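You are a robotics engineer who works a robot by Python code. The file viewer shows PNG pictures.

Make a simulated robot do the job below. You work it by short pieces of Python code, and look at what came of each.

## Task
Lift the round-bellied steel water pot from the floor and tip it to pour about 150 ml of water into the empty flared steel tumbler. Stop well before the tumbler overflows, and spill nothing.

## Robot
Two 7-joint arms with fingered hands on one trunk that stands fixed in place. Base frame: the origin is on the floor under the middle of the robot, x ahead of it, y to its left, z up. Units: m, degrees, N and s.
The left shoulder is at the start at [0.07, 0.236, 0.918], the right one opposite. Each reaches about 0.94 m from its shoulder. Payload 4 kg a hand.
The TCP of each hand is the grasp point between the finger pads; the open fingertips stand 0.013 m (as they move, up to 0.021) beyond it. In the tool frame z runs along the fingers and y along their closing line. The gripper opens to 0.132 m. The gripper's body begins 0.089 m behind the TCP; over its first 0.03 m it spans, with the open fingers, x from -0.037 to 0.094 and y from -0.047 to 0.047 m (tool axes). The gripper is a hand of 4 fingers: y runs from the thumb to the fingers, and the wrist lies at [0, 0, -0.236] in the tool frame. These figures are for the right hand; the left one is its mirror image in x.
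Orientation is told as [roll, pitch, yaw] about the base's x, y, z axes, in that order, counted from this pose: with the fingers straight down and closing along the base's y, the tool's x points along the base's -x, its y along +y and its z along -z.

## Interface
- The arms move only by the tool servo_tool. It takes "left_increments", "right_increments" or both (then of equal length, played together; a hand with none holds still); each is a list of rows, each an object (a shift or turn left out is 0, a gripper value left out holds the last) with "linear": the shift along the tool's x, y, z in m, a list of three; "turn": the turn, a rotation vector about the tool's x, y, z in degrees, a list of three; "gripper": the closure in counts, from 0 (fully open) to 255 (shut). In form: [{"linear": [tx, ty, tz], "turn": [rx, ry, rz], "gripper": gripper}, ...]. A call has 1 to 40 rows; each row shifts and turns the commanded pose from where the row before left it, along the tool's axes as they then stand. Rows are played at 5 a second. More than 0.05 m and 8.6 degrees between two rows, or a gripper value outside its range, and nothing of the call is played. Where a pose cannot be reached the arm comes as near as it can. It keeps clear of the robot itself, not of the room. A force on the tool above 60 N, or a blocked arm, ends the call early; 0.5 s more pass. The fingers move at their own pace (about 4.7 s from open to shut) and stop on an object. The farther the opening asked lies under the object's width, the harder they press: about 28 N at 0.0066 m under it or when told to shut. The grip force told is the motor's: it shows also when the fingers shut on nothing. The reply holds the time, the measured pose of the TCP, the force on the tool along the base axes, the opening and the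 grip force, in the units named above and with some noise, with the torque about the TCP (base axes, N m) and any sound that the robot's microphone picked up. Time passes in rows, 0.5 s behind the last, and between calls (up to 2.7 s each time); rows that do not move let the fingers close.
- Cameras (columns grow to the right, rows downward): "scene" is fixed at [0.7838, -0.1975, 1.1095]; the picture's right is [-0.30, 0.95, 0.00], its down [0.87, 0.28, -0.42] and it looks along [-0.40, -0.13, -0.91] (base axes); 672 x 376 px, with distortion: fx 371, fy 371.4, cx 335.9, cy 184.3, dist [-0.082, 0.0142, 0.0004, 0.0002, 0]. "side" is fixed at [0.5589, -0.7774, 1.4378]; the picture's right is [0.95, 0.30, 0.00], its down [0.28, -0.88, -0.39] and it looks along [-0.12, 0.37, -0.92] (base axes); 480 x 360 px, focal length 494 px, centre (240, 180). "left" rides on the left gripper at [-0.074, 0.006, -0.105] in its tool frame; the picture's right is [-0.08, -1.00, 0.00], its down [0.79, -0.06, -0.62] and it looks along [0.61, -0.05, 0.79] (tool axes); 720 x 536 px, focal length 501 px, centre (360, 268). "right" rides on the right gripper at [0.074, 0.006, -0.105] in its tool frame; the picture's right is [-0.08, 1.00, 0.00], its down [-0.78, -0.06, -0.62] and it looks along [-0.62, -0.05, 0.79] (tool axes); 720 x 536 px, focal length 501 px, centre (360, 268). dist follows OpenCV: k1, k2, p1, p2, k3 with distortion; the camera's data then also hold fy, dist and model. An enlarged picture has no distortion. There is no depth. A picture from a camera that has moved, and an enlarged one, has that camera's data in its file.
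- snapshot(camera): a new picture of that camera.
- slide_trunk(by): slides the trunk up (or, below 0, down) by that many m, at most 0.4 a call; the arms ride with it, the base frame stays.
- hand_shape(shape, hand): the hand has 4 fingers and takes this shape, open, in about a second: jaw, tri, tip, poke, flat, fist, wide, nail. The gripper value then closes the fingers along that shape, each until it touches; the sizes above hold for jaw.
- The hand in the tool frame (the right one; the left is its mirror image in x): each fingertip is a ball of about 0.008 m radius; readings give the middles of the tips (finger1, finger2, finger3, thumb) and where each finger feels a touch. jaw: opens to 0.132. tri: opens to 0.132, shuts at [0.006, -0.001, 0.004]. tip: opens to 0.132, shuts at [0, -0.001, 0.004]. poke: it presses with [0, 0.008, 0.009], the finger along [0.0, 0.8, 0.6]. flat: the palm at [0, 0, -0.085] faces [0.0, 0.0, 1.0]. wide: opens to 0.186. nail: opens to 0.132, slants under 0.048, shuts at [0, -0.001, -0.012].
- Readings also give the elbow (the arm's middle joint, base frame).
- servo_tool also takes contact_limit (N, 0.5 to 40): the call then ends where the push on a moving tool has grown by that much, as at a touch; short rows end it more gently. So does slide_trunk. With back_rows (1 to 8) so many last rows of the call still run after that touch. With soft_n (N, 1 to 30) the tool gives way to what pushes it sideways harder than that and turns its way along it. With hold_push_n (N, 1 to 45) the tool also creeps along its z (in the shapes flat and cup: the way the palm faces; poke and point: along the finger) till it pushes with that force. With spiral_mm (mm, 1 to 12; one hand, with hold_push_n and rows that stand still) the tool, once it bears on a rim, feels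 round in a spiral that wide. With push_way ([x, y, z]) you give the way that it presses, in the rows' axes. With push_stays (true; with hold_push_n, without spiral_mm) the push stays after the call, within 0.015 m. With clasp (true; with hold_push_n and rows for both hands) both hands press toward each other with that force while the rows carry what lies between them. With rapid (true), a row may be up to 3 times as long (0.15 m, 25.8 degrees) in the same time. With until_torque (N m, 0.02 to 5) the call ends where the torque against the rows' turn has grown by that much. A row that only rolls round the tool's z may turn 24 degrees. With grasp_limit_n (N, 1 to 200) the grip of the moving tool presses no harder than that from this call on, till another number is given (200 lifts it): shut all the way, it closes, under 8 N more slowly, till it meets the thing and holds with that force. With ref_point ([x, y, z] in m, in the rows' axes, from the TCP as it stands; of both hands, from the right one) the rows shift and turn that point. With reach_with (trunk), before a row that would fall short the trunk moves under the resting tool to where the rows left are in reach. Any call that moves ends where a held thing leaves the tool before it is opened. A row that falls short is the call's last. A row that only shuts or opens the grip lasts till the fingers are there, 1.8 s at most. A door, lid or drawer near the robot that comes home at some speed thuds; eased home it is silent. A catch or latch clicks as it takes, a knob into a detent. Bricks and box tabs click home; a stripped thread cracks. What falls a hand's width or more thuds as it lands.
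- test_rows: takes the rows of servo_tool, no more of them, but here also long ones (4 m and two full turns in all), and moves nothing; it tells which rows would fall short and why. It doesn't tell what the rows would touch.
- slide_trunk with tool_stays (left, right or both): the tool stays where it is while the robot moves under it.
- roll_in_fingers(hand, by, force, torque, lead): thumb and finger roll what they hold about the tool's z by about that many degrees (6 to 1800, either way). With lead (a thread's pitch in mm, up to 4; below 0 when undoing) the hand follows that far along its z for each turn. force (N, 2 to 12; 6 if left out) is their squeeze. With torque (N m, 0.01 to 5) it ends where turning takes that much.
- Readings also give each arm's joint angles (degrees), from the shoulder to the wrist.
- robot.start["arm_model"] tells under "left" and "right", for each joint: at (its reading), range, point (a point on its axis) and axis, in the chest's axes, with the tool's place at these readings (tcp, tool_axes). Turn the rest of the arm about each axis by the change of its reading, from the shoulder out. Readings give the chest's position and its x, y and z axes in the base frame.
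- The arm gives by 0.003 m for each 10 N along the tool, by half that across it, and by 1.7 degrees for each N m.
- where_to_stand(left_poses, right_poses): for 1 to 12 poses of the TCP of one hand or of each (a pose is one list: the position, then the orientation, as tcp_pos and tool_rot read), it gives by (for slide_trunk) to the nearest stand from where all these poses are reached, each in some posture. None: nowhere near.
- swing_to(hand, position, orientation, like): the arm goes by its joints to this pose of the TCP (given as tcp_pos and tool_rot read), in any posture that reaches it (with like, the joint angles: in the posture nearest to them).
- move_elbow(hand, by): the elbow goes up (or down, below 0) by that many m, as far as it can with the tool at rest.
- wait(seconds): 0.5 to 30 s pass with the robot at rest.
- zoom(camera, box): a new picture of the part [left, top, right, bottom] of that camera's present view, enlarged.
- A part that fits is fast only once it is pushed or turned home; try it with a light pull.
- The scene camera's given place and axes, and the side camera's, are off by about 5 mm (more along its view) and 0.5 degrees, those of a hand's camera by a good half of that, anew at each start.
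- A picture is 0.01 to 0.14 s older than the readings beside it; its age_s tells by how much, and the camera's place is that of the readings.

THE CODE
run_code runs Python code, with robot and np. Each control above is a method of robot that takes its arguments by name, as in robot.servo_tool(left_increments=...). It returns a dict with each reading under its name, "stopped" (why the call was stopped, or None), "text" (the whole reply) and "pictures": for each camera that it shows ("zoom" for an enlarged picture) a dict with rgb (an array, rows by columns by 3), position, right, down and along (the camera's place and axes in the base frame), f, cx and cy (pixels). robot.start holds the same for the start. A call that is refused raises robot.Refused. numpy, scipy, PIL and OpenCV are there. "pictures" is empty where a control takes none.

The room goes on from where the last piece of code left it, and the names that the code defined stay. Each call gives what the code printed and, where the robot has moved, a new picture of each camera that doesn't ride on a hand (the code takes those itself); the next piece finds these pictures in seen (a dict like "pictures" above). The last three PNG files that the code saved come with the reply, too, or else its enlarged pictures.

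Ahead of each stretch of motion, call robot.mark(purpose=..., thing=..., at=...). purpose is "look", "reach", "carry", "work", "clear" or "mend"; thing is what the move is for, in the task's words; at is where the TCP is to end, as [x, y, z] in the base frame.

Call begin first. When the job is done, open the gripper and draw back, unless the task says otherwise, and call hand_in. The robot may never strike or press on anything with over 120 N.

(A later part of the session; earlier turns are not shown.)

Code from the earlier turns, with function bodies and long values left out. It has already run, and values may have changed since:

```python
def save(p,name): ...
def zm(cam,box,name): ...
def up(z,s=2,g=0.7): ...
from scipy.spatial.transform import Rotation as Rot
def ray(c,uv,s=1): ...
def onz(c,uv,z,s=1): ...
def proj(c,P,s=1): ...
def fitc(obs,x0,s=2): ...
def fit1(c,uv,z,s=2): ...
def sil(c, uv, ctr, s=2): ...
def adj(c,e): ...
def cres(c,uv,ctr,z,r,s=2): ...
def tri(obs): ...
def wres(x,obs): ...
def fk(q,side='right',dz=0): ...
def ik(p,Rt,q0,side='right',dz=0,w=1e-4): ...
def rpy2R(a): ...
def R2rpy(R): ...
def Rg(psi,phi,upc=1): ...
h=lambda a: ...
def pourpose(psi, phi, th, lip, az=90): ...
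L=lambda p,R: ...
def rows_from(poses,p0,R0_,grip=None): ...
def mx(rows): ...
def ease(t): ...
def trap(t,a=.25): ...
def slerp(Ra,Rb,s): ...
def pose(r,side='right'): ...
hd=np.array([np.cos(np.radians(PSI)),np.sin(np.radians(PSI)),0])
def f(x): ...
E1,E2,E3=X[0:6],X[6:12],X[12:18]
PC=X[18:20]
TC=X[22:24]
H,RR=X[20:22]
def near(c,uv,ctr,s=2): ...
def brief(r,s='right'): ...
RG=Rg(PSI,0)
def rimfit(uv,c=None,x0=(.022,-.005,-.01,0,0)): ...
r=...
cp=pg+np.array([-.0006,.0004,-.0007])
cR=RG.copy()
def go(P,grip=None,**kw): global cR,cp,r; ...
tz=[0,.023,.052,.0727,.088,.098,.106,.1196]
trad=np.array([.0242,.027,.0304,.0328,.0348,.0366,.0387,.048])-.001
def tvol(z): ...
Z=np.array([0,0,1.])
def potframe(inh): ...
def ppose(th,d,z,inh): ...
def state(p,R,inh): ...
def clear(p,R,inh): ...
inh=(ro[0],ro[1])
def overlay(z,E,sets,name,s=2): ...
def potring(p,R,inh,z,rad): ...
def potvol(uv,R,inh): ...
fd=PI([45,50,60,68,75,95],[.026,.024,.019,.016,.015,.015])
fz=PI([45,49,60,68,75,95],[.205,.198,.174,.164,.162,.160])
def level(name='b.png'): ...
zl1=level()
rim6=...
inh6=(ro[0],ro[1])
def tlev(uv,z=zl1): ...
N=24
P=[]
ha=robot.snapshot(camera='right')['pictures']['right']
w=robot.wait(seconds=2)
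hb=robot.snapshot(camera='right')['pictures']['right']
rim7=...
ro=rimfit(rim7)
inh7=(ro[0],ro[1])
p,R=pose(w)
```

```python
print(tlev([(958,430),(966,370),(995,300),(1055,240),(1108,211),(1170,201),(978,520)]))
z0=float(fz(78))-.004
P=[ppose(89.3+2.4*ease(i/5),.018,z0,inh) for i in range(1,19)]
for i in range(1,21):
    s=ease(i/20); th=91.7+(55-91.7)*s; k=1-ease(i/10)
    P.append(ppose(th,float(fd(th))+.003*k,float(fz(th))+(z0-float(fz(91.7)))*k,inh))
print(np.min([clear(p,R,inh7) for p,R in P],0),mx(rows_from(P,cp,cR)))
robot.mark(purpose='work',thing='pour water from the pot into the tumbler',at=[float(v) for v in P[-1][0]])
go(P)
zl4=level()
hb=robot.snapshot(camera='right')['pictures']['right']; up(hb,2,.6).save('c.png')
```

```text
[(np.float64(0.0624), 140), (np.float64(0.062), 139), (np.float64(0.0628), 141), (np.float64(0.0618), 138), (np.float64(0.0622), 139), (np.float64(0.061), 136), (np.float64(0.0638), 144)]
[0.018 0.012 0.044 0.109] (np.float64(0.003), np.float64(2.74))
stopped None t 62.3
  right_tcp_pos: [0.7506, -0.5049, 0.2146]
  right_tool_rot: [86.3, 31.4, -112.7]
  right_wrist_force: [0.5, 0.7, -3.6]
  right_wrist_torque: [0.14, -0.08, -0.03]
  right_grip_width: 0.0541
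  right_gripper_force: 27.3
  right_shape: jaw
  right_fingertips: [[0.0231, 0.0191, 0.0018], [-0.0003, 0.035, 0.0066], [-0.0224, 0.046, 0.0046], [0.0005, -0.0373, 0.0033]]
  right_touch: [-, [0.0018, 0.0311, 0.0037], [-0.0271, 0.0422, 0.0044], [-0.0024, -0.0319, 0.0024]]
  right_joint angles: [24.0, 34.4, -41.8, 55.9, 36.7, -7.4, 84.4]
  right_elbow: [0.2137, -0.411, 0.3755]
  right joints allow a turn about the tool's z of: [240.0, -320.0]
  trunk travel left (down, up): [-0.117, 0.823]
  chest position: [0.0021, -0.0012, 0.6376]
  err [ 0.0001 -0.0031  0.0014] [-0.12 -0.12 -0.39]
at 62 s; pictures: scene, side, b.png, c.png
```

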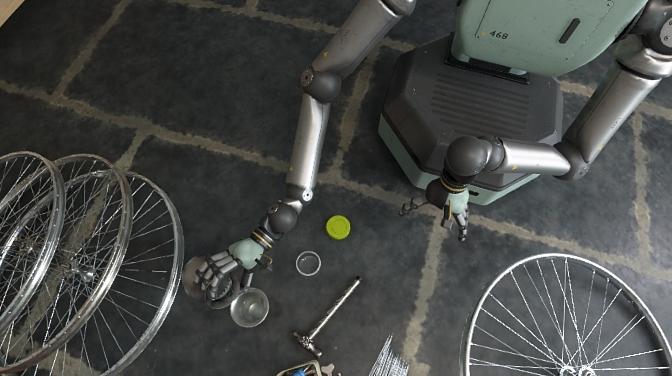

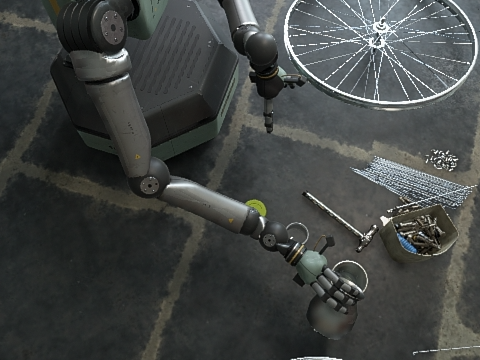

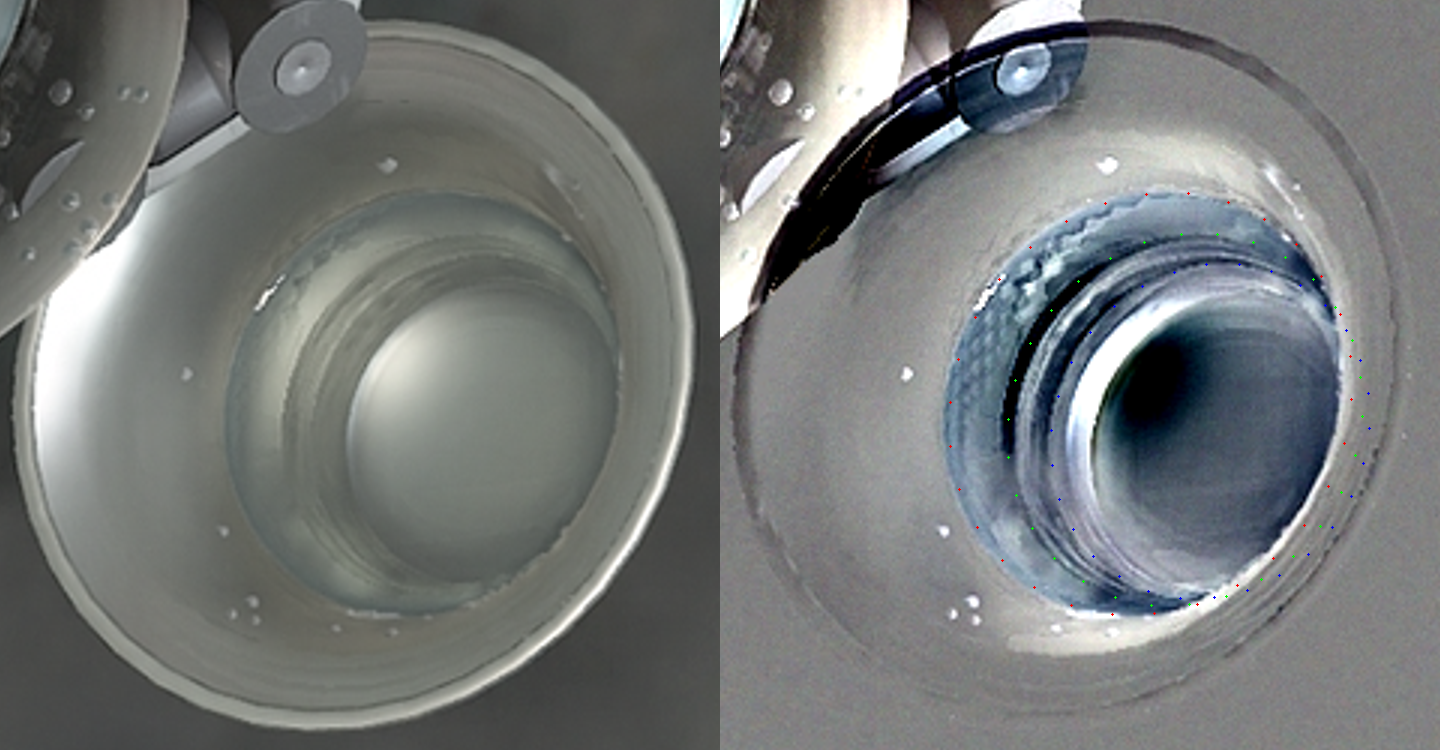

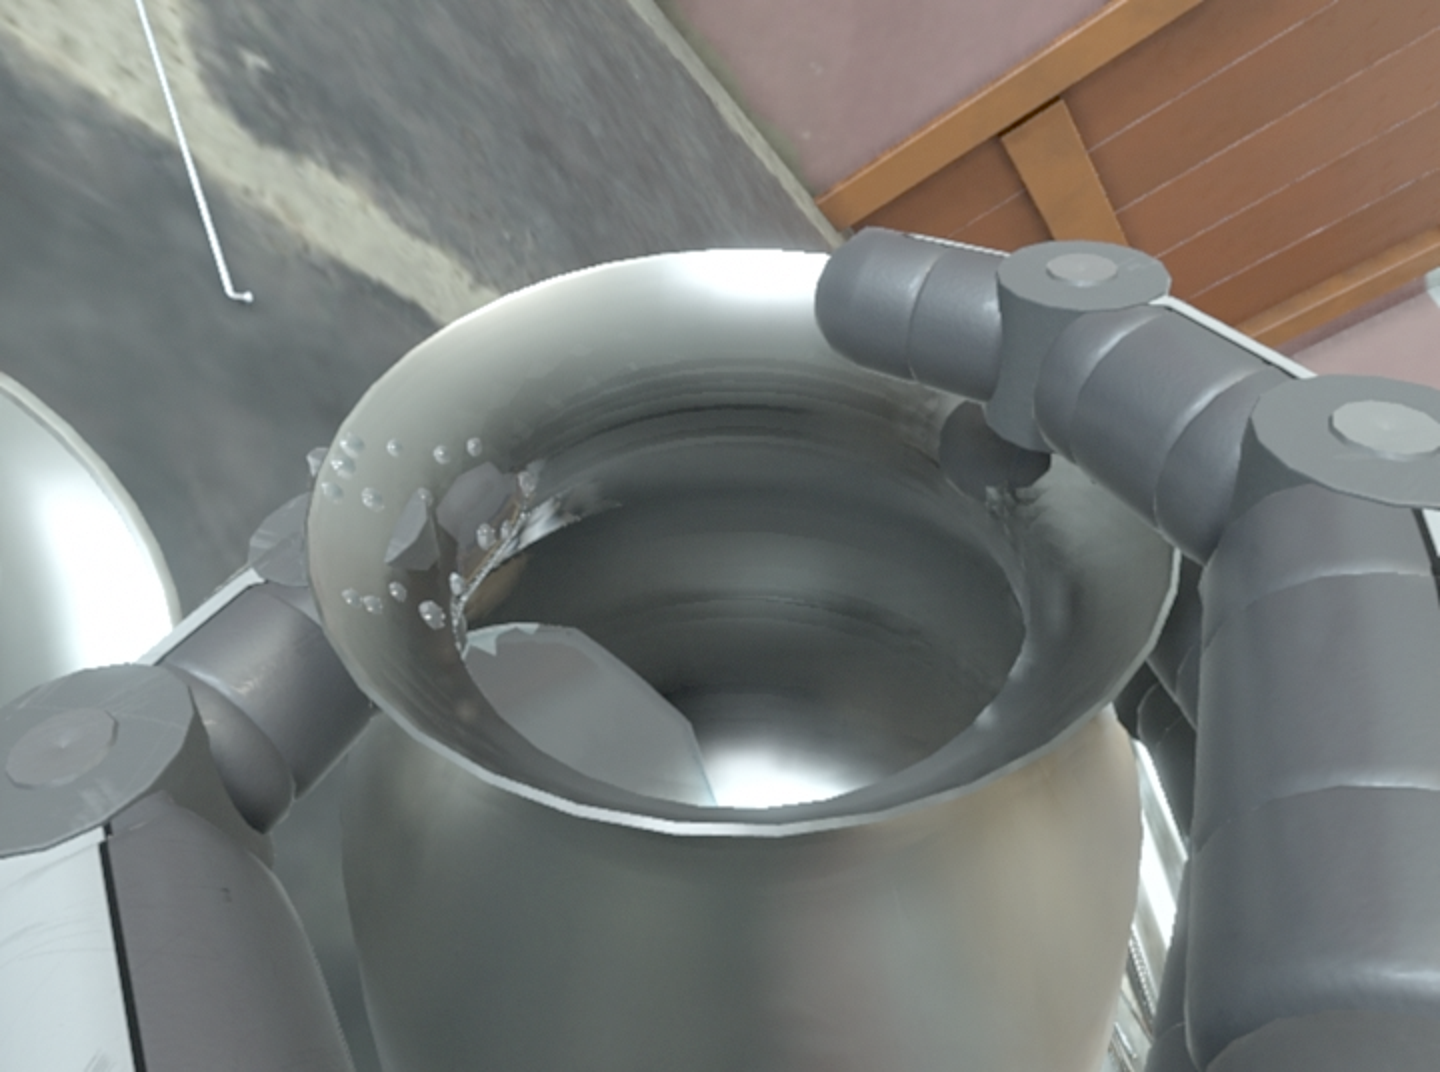

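```python
print(tlev([(943,430),(950,365),(985,295),(1055,228),(1108,200),(1170,193),(972,520)]))
rim8=[(306,535),(320,468),(364,393),(432,334),(520,289),(630,258),(740,248),(825,253),(1180,555),(1173,605),(1127,686),(1060,744),(960,796),(860,826),(740,837),(630,828),(530,801),(440,757),(362,692),(325,632)]
ro=rimfit(rim8); inh8=(ro[0],ro[1]); print(ro)
print(potvol([(500,625),(545,624),(578,630),(640,675),(690,722),(712,790)],pose(r)[1],inh8))
def upright(inh,hgt):
    c,n,e=potframe(inh); ew=-RG[:,1]
    R=np.array([Z,ew,np.cross(Z,ew)]).T@np.array([n,e,np.cross(n,e)])
    return np.r_[PC,H+hgt]-R@c,R
pe,Re=upright(inh8,.012)
B=np.array([cp,cp+[-.09,-.005,.045],[pe[0]+.01,pe[1]-.005,.26],pe])
N=32; P=[]
for i in range(1,N+1):
    s=ease(i/N); p=(1-s)**3*B[0]+3*s*(1-s)**2*B[1]+3*s*s*(1-s)*B[2]+s**3*B[3]
    P.append((p,slerp(cR,Re,trap(s/.85,.2))))
for p,R in P[1::3]: print(p.round(3),state(p,R,inh8)[0],clear(p,R,inh8))
cl=np.min([clear(p,R,inh8) for p,R in P],0); t=robot.test_rows(right_increments=rows_from(P,cp,cR))['text']; print(cl,mx(rows_from(P,cp,cR)),t)
if cl[0]>.015 and cl[2]>.03 and t.startswith('every row'):
    robot.mark(purpose='carry',thing='steel water pot',at=[float(v) for v in upright(inh8,0)[0]])
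    go(P)
    hb=robot.snapshot(camera='right')['pictures']['right']; up(hb,2,.6).save('c.png')
```

```text
[(np.float64(0.069), 160), (np.float64(0.069), 160), (np.float64(0.0674), 155), (np.float64(0.0662), 151), (np.float64(0.0674), 155), (np.float64(0.066), 151), (np.float64(0.0666), 152)]
(array([ 0.0137, -0.0005, -0.0174]), array([ 0.9928,  0.0609, -0.1033]), np.float64(0.0001))
[(np.float64(0.061), 140), (np.float64(0.052), 138), (np.float64(0.044), 134), (np.float64(0.027), 133), (np.float64(0.012), 128), (np.float64(0.0), 106)]
[ 0.747 -0.502  0.215] 54.8 (np.float64(0.027), np.float64(0.035), np.float64(0.045), np.float64(0.112))
[ 0.732 -0.502  0.221] 53.8 (np.float64(0.034), np.float64(0.043), np.float64(0.051), np.float64(0.118))
[ 0.703 -0.499  0.231] 49.2 (np.float64(0.045), np.float64(0.063), np.float64(0.064), np.float64(0.124))
[ 0.664 -0.492  0.239] 40.0 (np.float64(0.056), np.float64(0.087), np.float64(0.086), np.float64(0.125))
[ 0.618 -0.481  0.24 ] 29.3 (np.float64(0.076), np.float64(0.118), np.float64(0.118), np.float64(0.121))
[ 0.571 -0.466  0.233] 17.9 (np.float64(0.102), np.float64(0.155), np.float64(0.158), np.float64(0.113))
[ 0.531 -0.453  0.215] 6.7 (np.float64(0.129), np.float64(0.188), np.float64(0.198), np.float64(0.098))
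[ 0.503 -0.442  0.189] 0.4 (np.float64(0.153), np.float64(0.209), np.float64(0.227), np.float64(0.075))
[ 0.488 -0.436  0.16 ] 0.0 (np.float64(0.171), np.float64(0.218), np.float64(0.244), np.float64(0.046))
[ 0.483 -0.434  0.136] 0.0 (np.float64(0.18), np.float64(0.222), np.float64(0.253), np.float64(0.022))
[ 0.482 -0.433  0.126] 0.0 (np.float64(0.183), np.float64(0.222), np.float64(0.256), np.float64(0.012))
[0.025 0.034 0.044 0.012] (np.float64(0.0166), np.float64(4.62)) every row is in reach
right fingertips at the last pose, as now bent (base frame): [[0.493, -0.448, 0.151], [0.502, -0.463, 0.129], [0.504, -0.475, 0.107], [0.469, -0.399, 0.125]]
stopped None t 69.1
  right_tcp_pos: [0.4815, -0.4324, 0.1266]
  right_tool_rot: [30.4, 83.2, -125.1]
  right_wrist_force: [-0.6, 0.0, -4.1]
  right_wrist_torque: [0.09, -0.14, -0.02]
  right_grip_width: 0.045
  right_gripper_force: 28.2
  right_shape: jaw
  right_fingertips: [[0.0228, 0.0179, 0.0022], [-0.0002, 0.0303, 0.0055], [-0.0233, 0.0408, 0.0055], [-0.0001, -0.0258, 0.0007]]
  right_touch: [-, [0.0041, 0.0417, -0.0217], [-0.0255, 0.0383, 0.0018], [-0.0001, -0.0291, -0.0179]]
  right_joint angles: [-15.0, 53.6, -33.5, 72.1, 30.4, 40.2, 143.6]
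  right_elbow: [0.0353, -0.5086, 0.4181]
  right joints allow a turn about the tool's z of: [100.0, -350.0]
  trunk travel left (down, up): [-0.117, 0.823]
  chest position: [0.0006, -0.0025, 0.6374]
  err [-0.0001  0.0008  0.0003] [ 0.08 -0.04 -0.32]
at 69 s; pictures: scene, side, c.png
```

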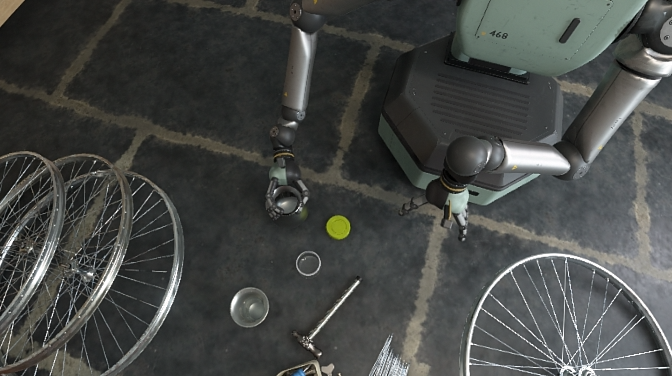

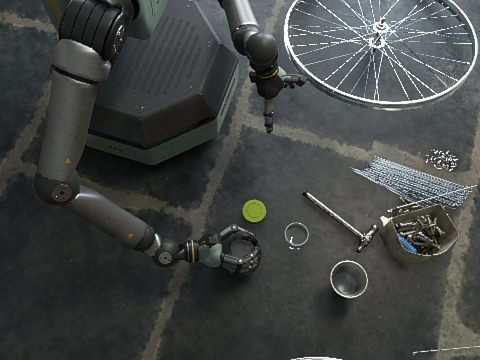

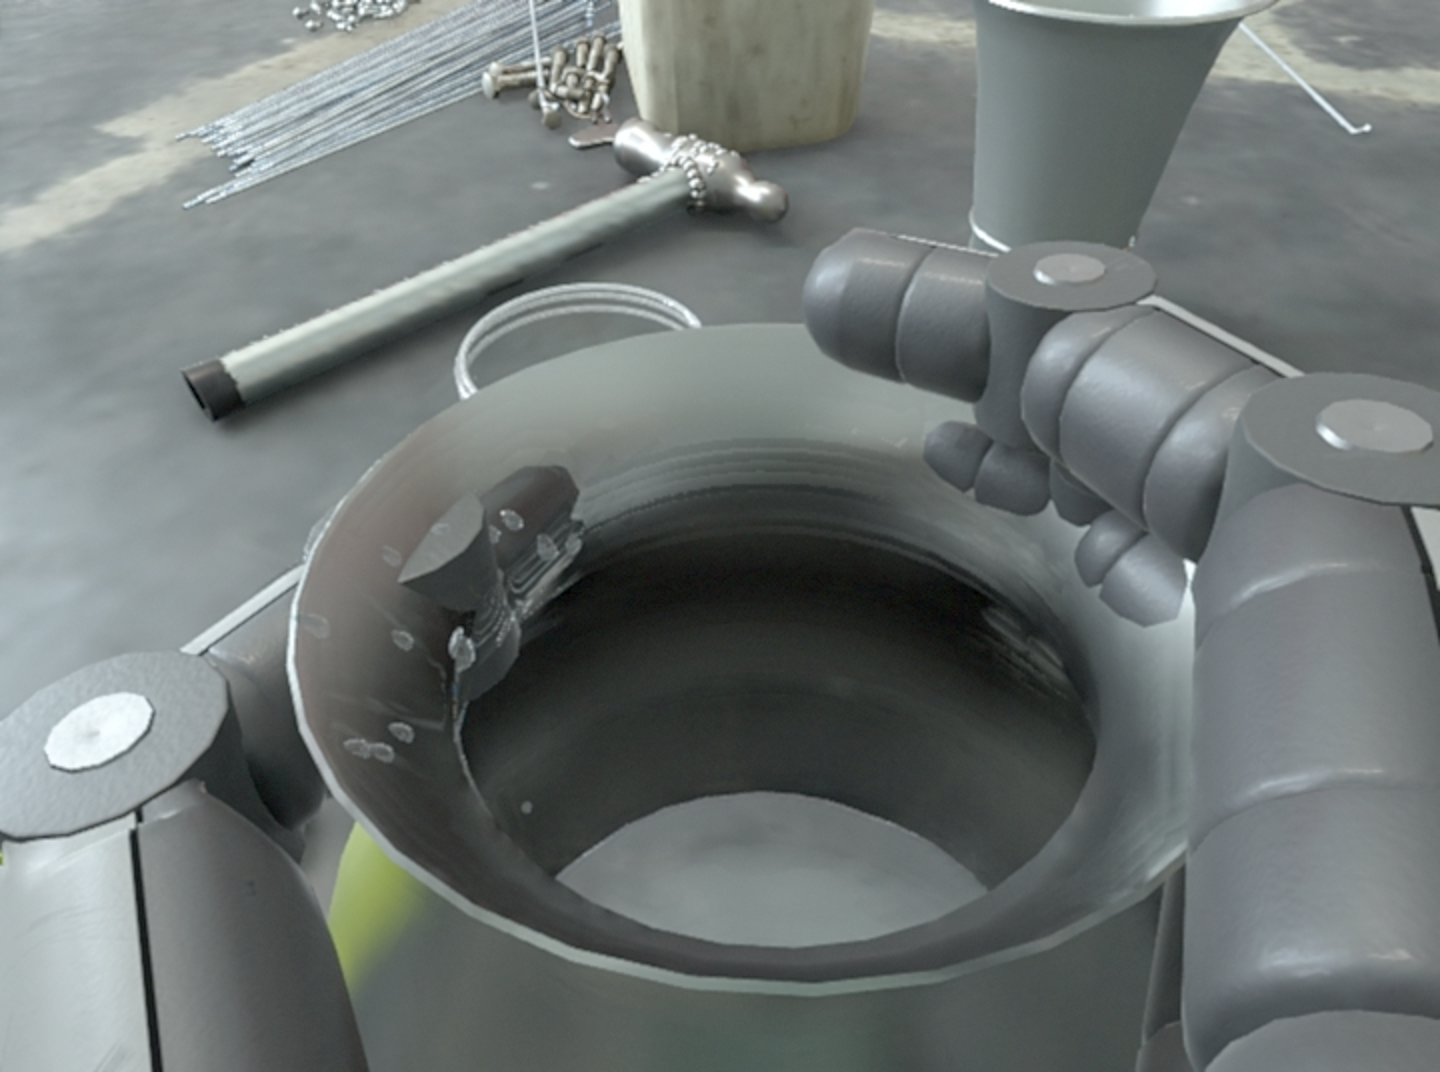

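```python
rim9=[(286,660),(297,585),(335,512),(400,443),(480,392),(580,350),(700,326),(800,322),(300,745),(335,805),(400,873),(480,924),(580,963),(700,988),(800,996),(920,985),(1030,955),(1120,910),(1175,873)]
ro=rimfit(rim9); inh9=(ro[0],ro[1]); print(ro,state(*pose(r),inh9)[0],clear(*pose(r),inh9))
pe,Re=upright(inh9,-.003); print(pe-cp,np.degrees(Rot.from_matrix(Re@cR.T).as_rotvec()))
N=10; P=[]
for i in range(1,N+1):
    s=ease(i/5); p=cp+(pe-cp)*s; p[2]=cp[2]+(pe[2]-cp[2])*i/N; P.append((p,slerp(cR,Re,s)))
if state(*pose(r),inh9)[0]<6 and ro[2]<.0005:
    robot.mark(purpose='carry',thing='steel water pot',at=[float(v) for v in upright(inh9,0)[0]])
    go(P,contact_limit=4)
    print(state(*pose(r),inh9)[0],clear(*pose(r),inh9))
    hb=robot.snapshot(camera='right')['pictures']['right']; up(hb,1,.6).save('c.png')
    zs=zm('side',[185,205,295,290],'zs'); up(zs,2,.6).save('b.png')
```

```text
(array([ 0.0135,  0.0025, -0.0312]), array([ 0.9993,  0.0379, -0.0071]), np.float64(0.0001)) 5.6 (np.float64(0.199), np.float64(0.222), np.float64(0.255), np.float64(0.01))
[ 0.01234508  0.00952658 -0.01343813] [ 3.53052375 -4.45149688  0.27335326]
stopped None t 71.6
  right_tcp_pos: [0.4949, -0.4238, 0.1144]
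  right_tool_rot: [81.2, 88.0, -74.3]
  right_wrist_force: [-0.4, 0.3, -0.5]
  right_wrist_torque: [0.09, -0.01, 0.0]
  right_grip_width: 0.0446
  right_gripper_force: 28.3
  right_shape: jaw
  right_fingertips: [[0.0228, 0.0179, 0.0022], [-0.0003, 0.0289, 0.0048], [-0.0233, 0.0393, 0.0041], [-0.0001, -0.0258, 0.0007]]
  right_touch: [[0.0146, 0.0431, -0.0447], [0.0045, 0.0405, -0.0241], [-0.0255, 0.0384, -0.0025], [0.0001, -0.0282, -0.0184]]
  right_joint angles: [-9.9, 45.9, -32.5, 62.5, 30.1, 48.8, 143.7]
  right_elbow: [0.0527, -0.4726, 0.3833]
  right joints allow a turn about the tool's z of: [110.0, -360.0]
  trunk travel left (down, up): [-0.117, 0.823]
  chest position: [0.0006, -0.0023, 0.6375]
  err [ 0.0009 -0.0002  0.0016] [ 0.22 -0.01 -0.49]
0.2 (np.float64(0.185), np.float64(0.211), np.float64(0.258), np.float64(-0.002))
zs {'position': array([ 0.5589, -0.7774,  1.4378]), 'right': array([0.9538, 0.3004, 0.    ]), 'down': array([ 0.2772, -0.8799, -0.386 ]), 'along': array([-0.116 ,  0.3682, -0.9225]), 'f': 2094.5, 'cx': 240.0, 'cy': -105.9, 'age_s': 0.111, 'rgb': (360, 480, 3)}
at 72 s; pictures: scene, side, c.png, b.png
```

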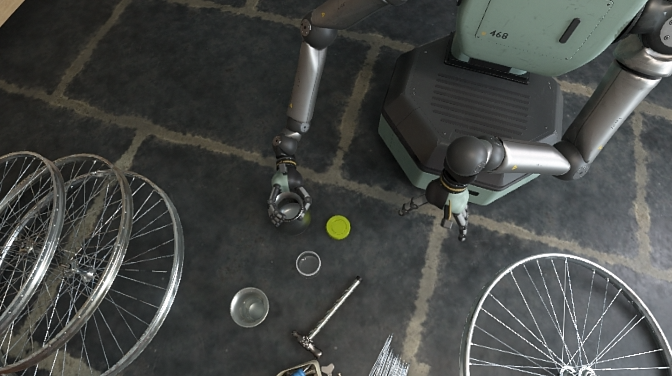

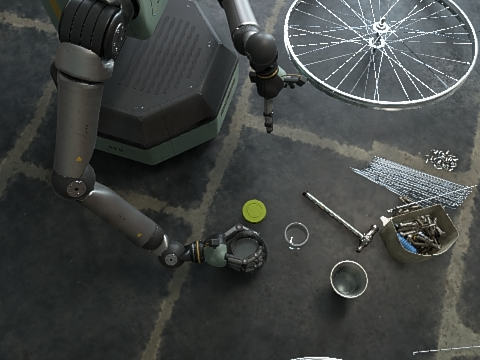

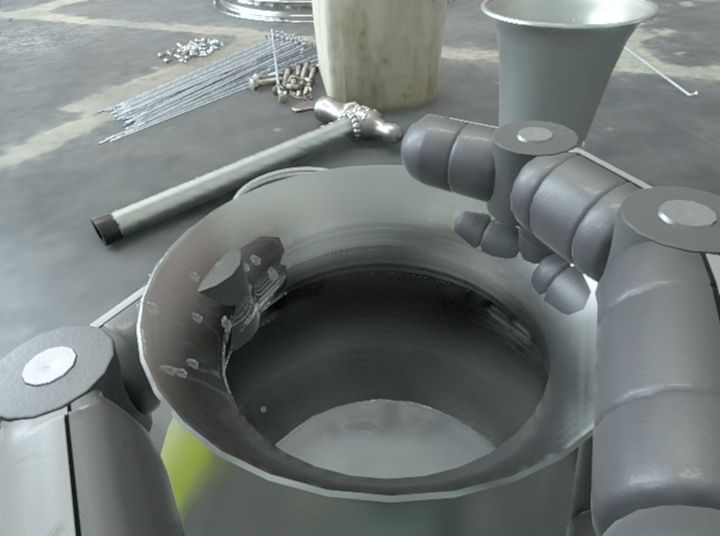

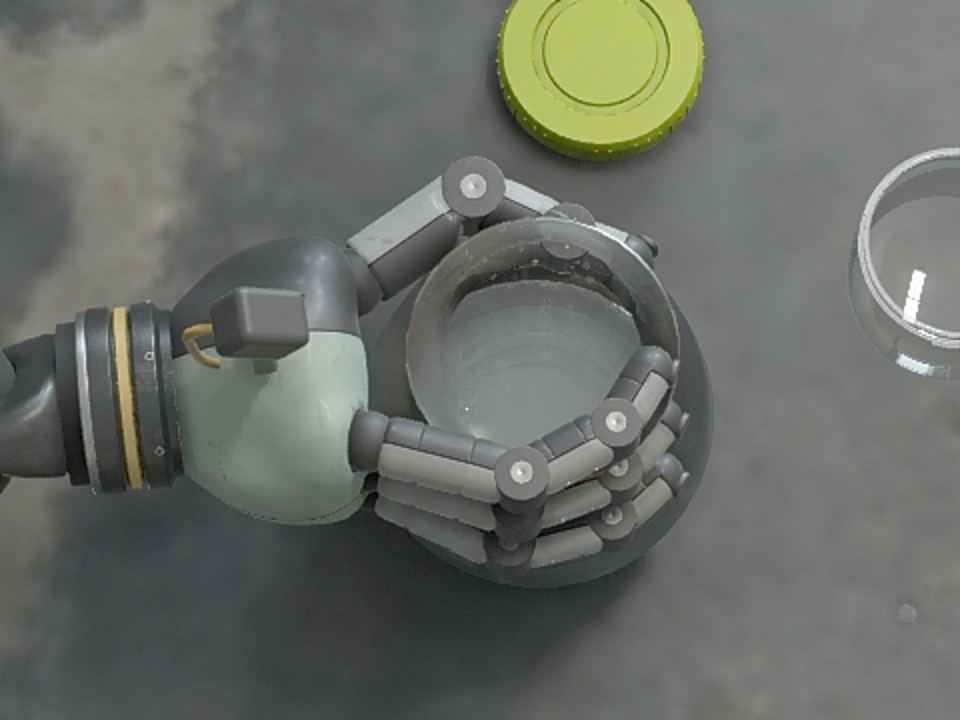

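```python
pe=cp-.16*hd+np.array([0,0,.09])
P=[(cp.copy(),cR)]; N=22
for i in range(1,N+1):
    b=.012*min(i/8,1)**2 if i<=8 else .012+.148*(.15*(i-8)/14+.85*ease((i-8)/14))
    P.append((cp-b*hd+Z*(.002*min(i/4,1)+.088*ease((i-11)/11)),cR))
robot.mark(purpose='clear',thing='steel water pot',at=[float(v) for v in P[-1][0]])
go(P,grip=[0]+[None]*N)
zl5=level()
zs=zm('side',[200,180,420,345],'zs'); up(zs,3,.6).save('a.png')
zs1=zm('scene',[170,180,370,345],'zs1'); up(zs1,2,.6).save('c.png')
```

```text
stopped None t 79.2
  right_tcp_pos: [0.3489, -0.4901, 0.2035]
  right_tool_rot: [84.3, 87.9, -71.2]
  right_wrist_force: [-0.9, -0.1, 0.9]
  right_wrist_torque: [-0.01, 0.0, -0.01]
  right_grip_width: 0.1322
  right_gripper_force: 0.0
  right_shape: jaw
  right_fingertips: [[0.0233, 0.0735, 0.0044], [-0.0009, 0.0742, 0.0045], [-0.0228, 0.0735, 0.0048], [0.0005, -0.0763, 0.0042]]
  right_joint angles: [-46.4, 58.9, -15.2, 80.9, 51.4, 50.1, 157.8]
  right_elbow: [-0.0445, -0.53, 0.4879]
  right joints allow a turn about the tool's z of: [90.0, -340.0]
  trunk travel left (down, up): [-0.117, 0.823]
  chest position: [0.0002, -0.0024, 0.637]
  err [-0.0001  0.0012  0.0007] [ 0.16 -0.15 -0.49]
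zs {'position': array([ 0.5589, -0.7774,  1.4378]), 'right': array([0.9538, 0.3004, 0.    ]), 'down': array([ 0.2772, -0.8799, -0.386 ]), 'along': array([-0.116 ,  0.3682, -0.9225]), 'f': 1079.0, 'cx': 87.3, 'cy': 0.0, 'age_s': 0.101, 'rgb': (360, 480, 3)}
zs1 {'position': array([ 0.7838, -0.1975,  1.1095]), 'right': array([-0.3031,  0.953 ,  0.    ]), 'down': array([ 0.8666,  0.2757, -0.4159]), 'along': array([-0.3963, -0.1261, -0.9094]), 'f': 823.7, 'cx': 487.6, 'cy': 9.7, 'age_s': 0.111, 'rgb': (378, 672, 3)}
at 79 s; pictures: scene, side, b.png, a.png, c.png
```

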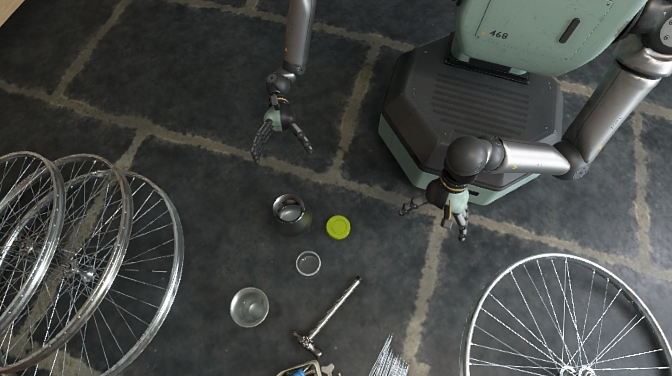

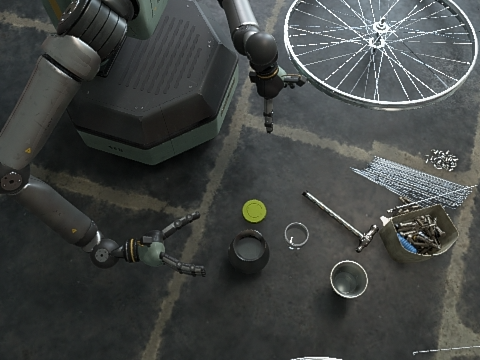

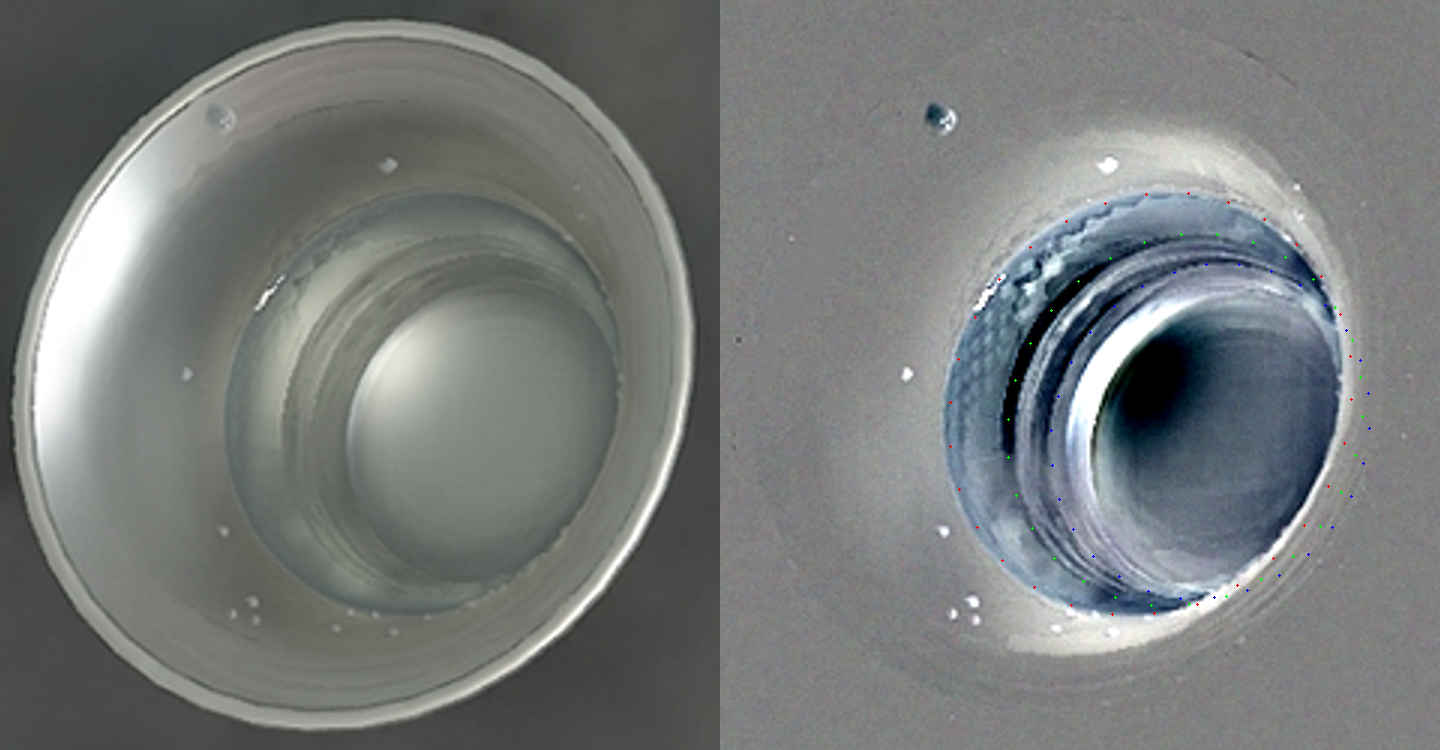

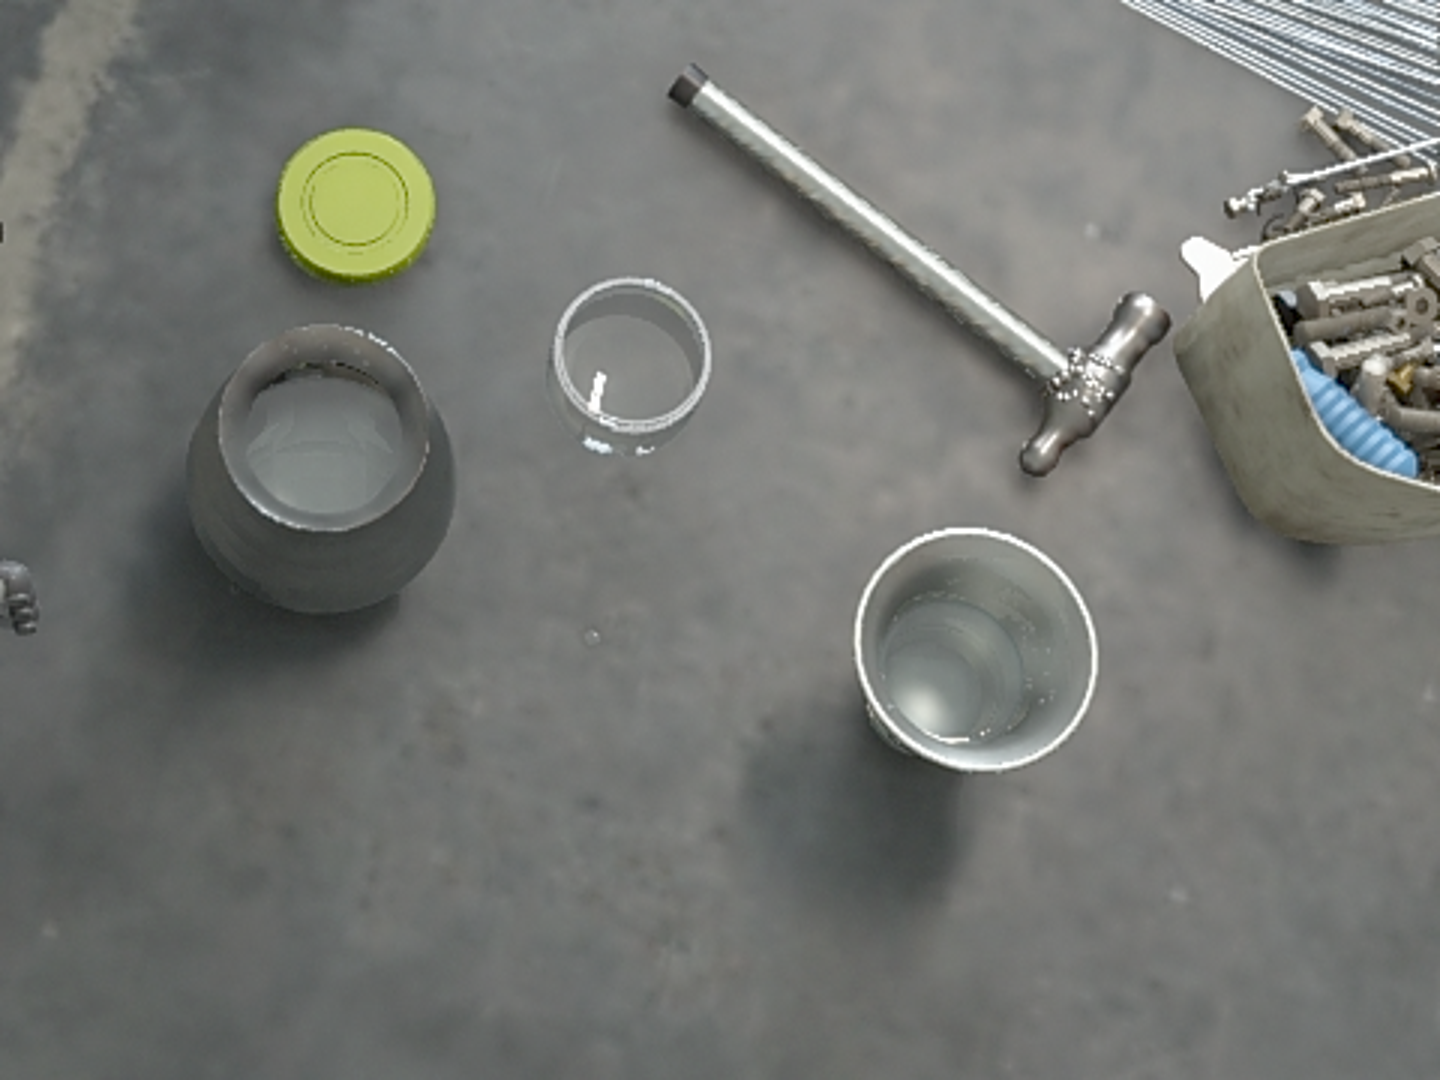

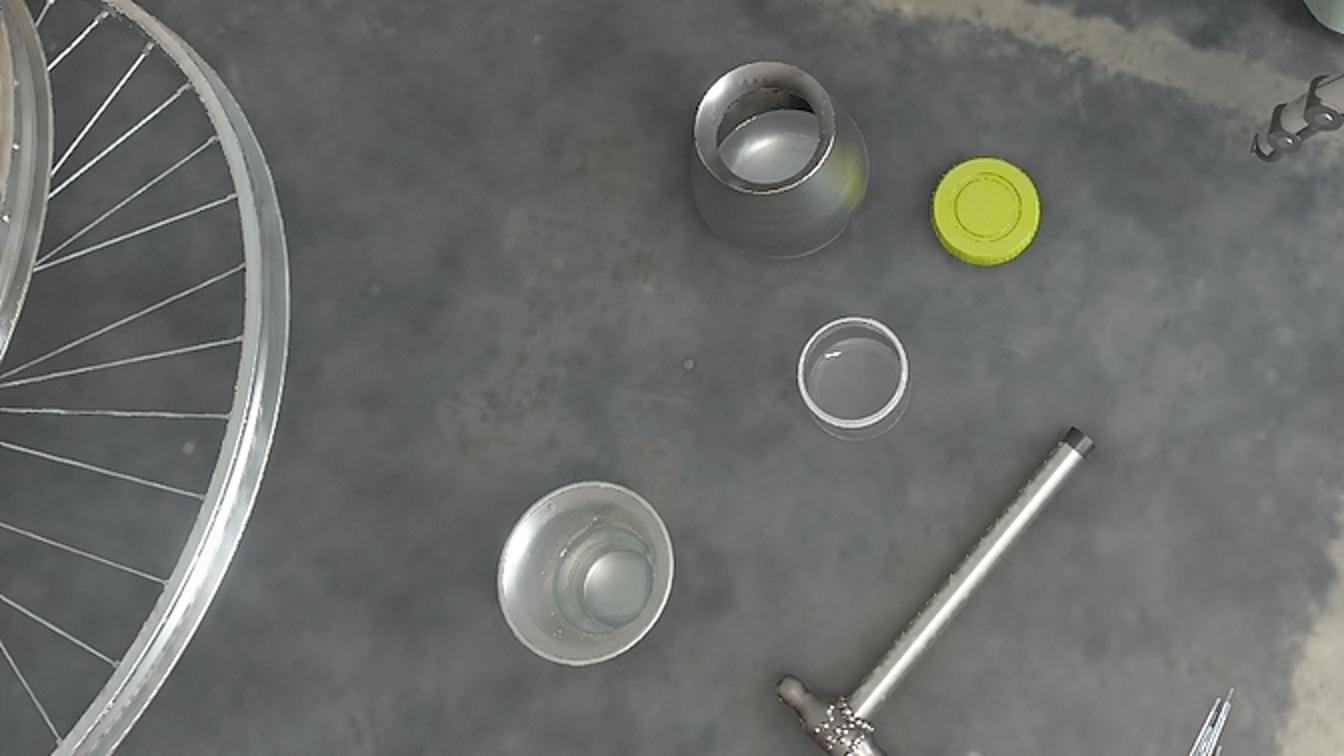

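Request:
hand_in()

```text
Handed in.
```

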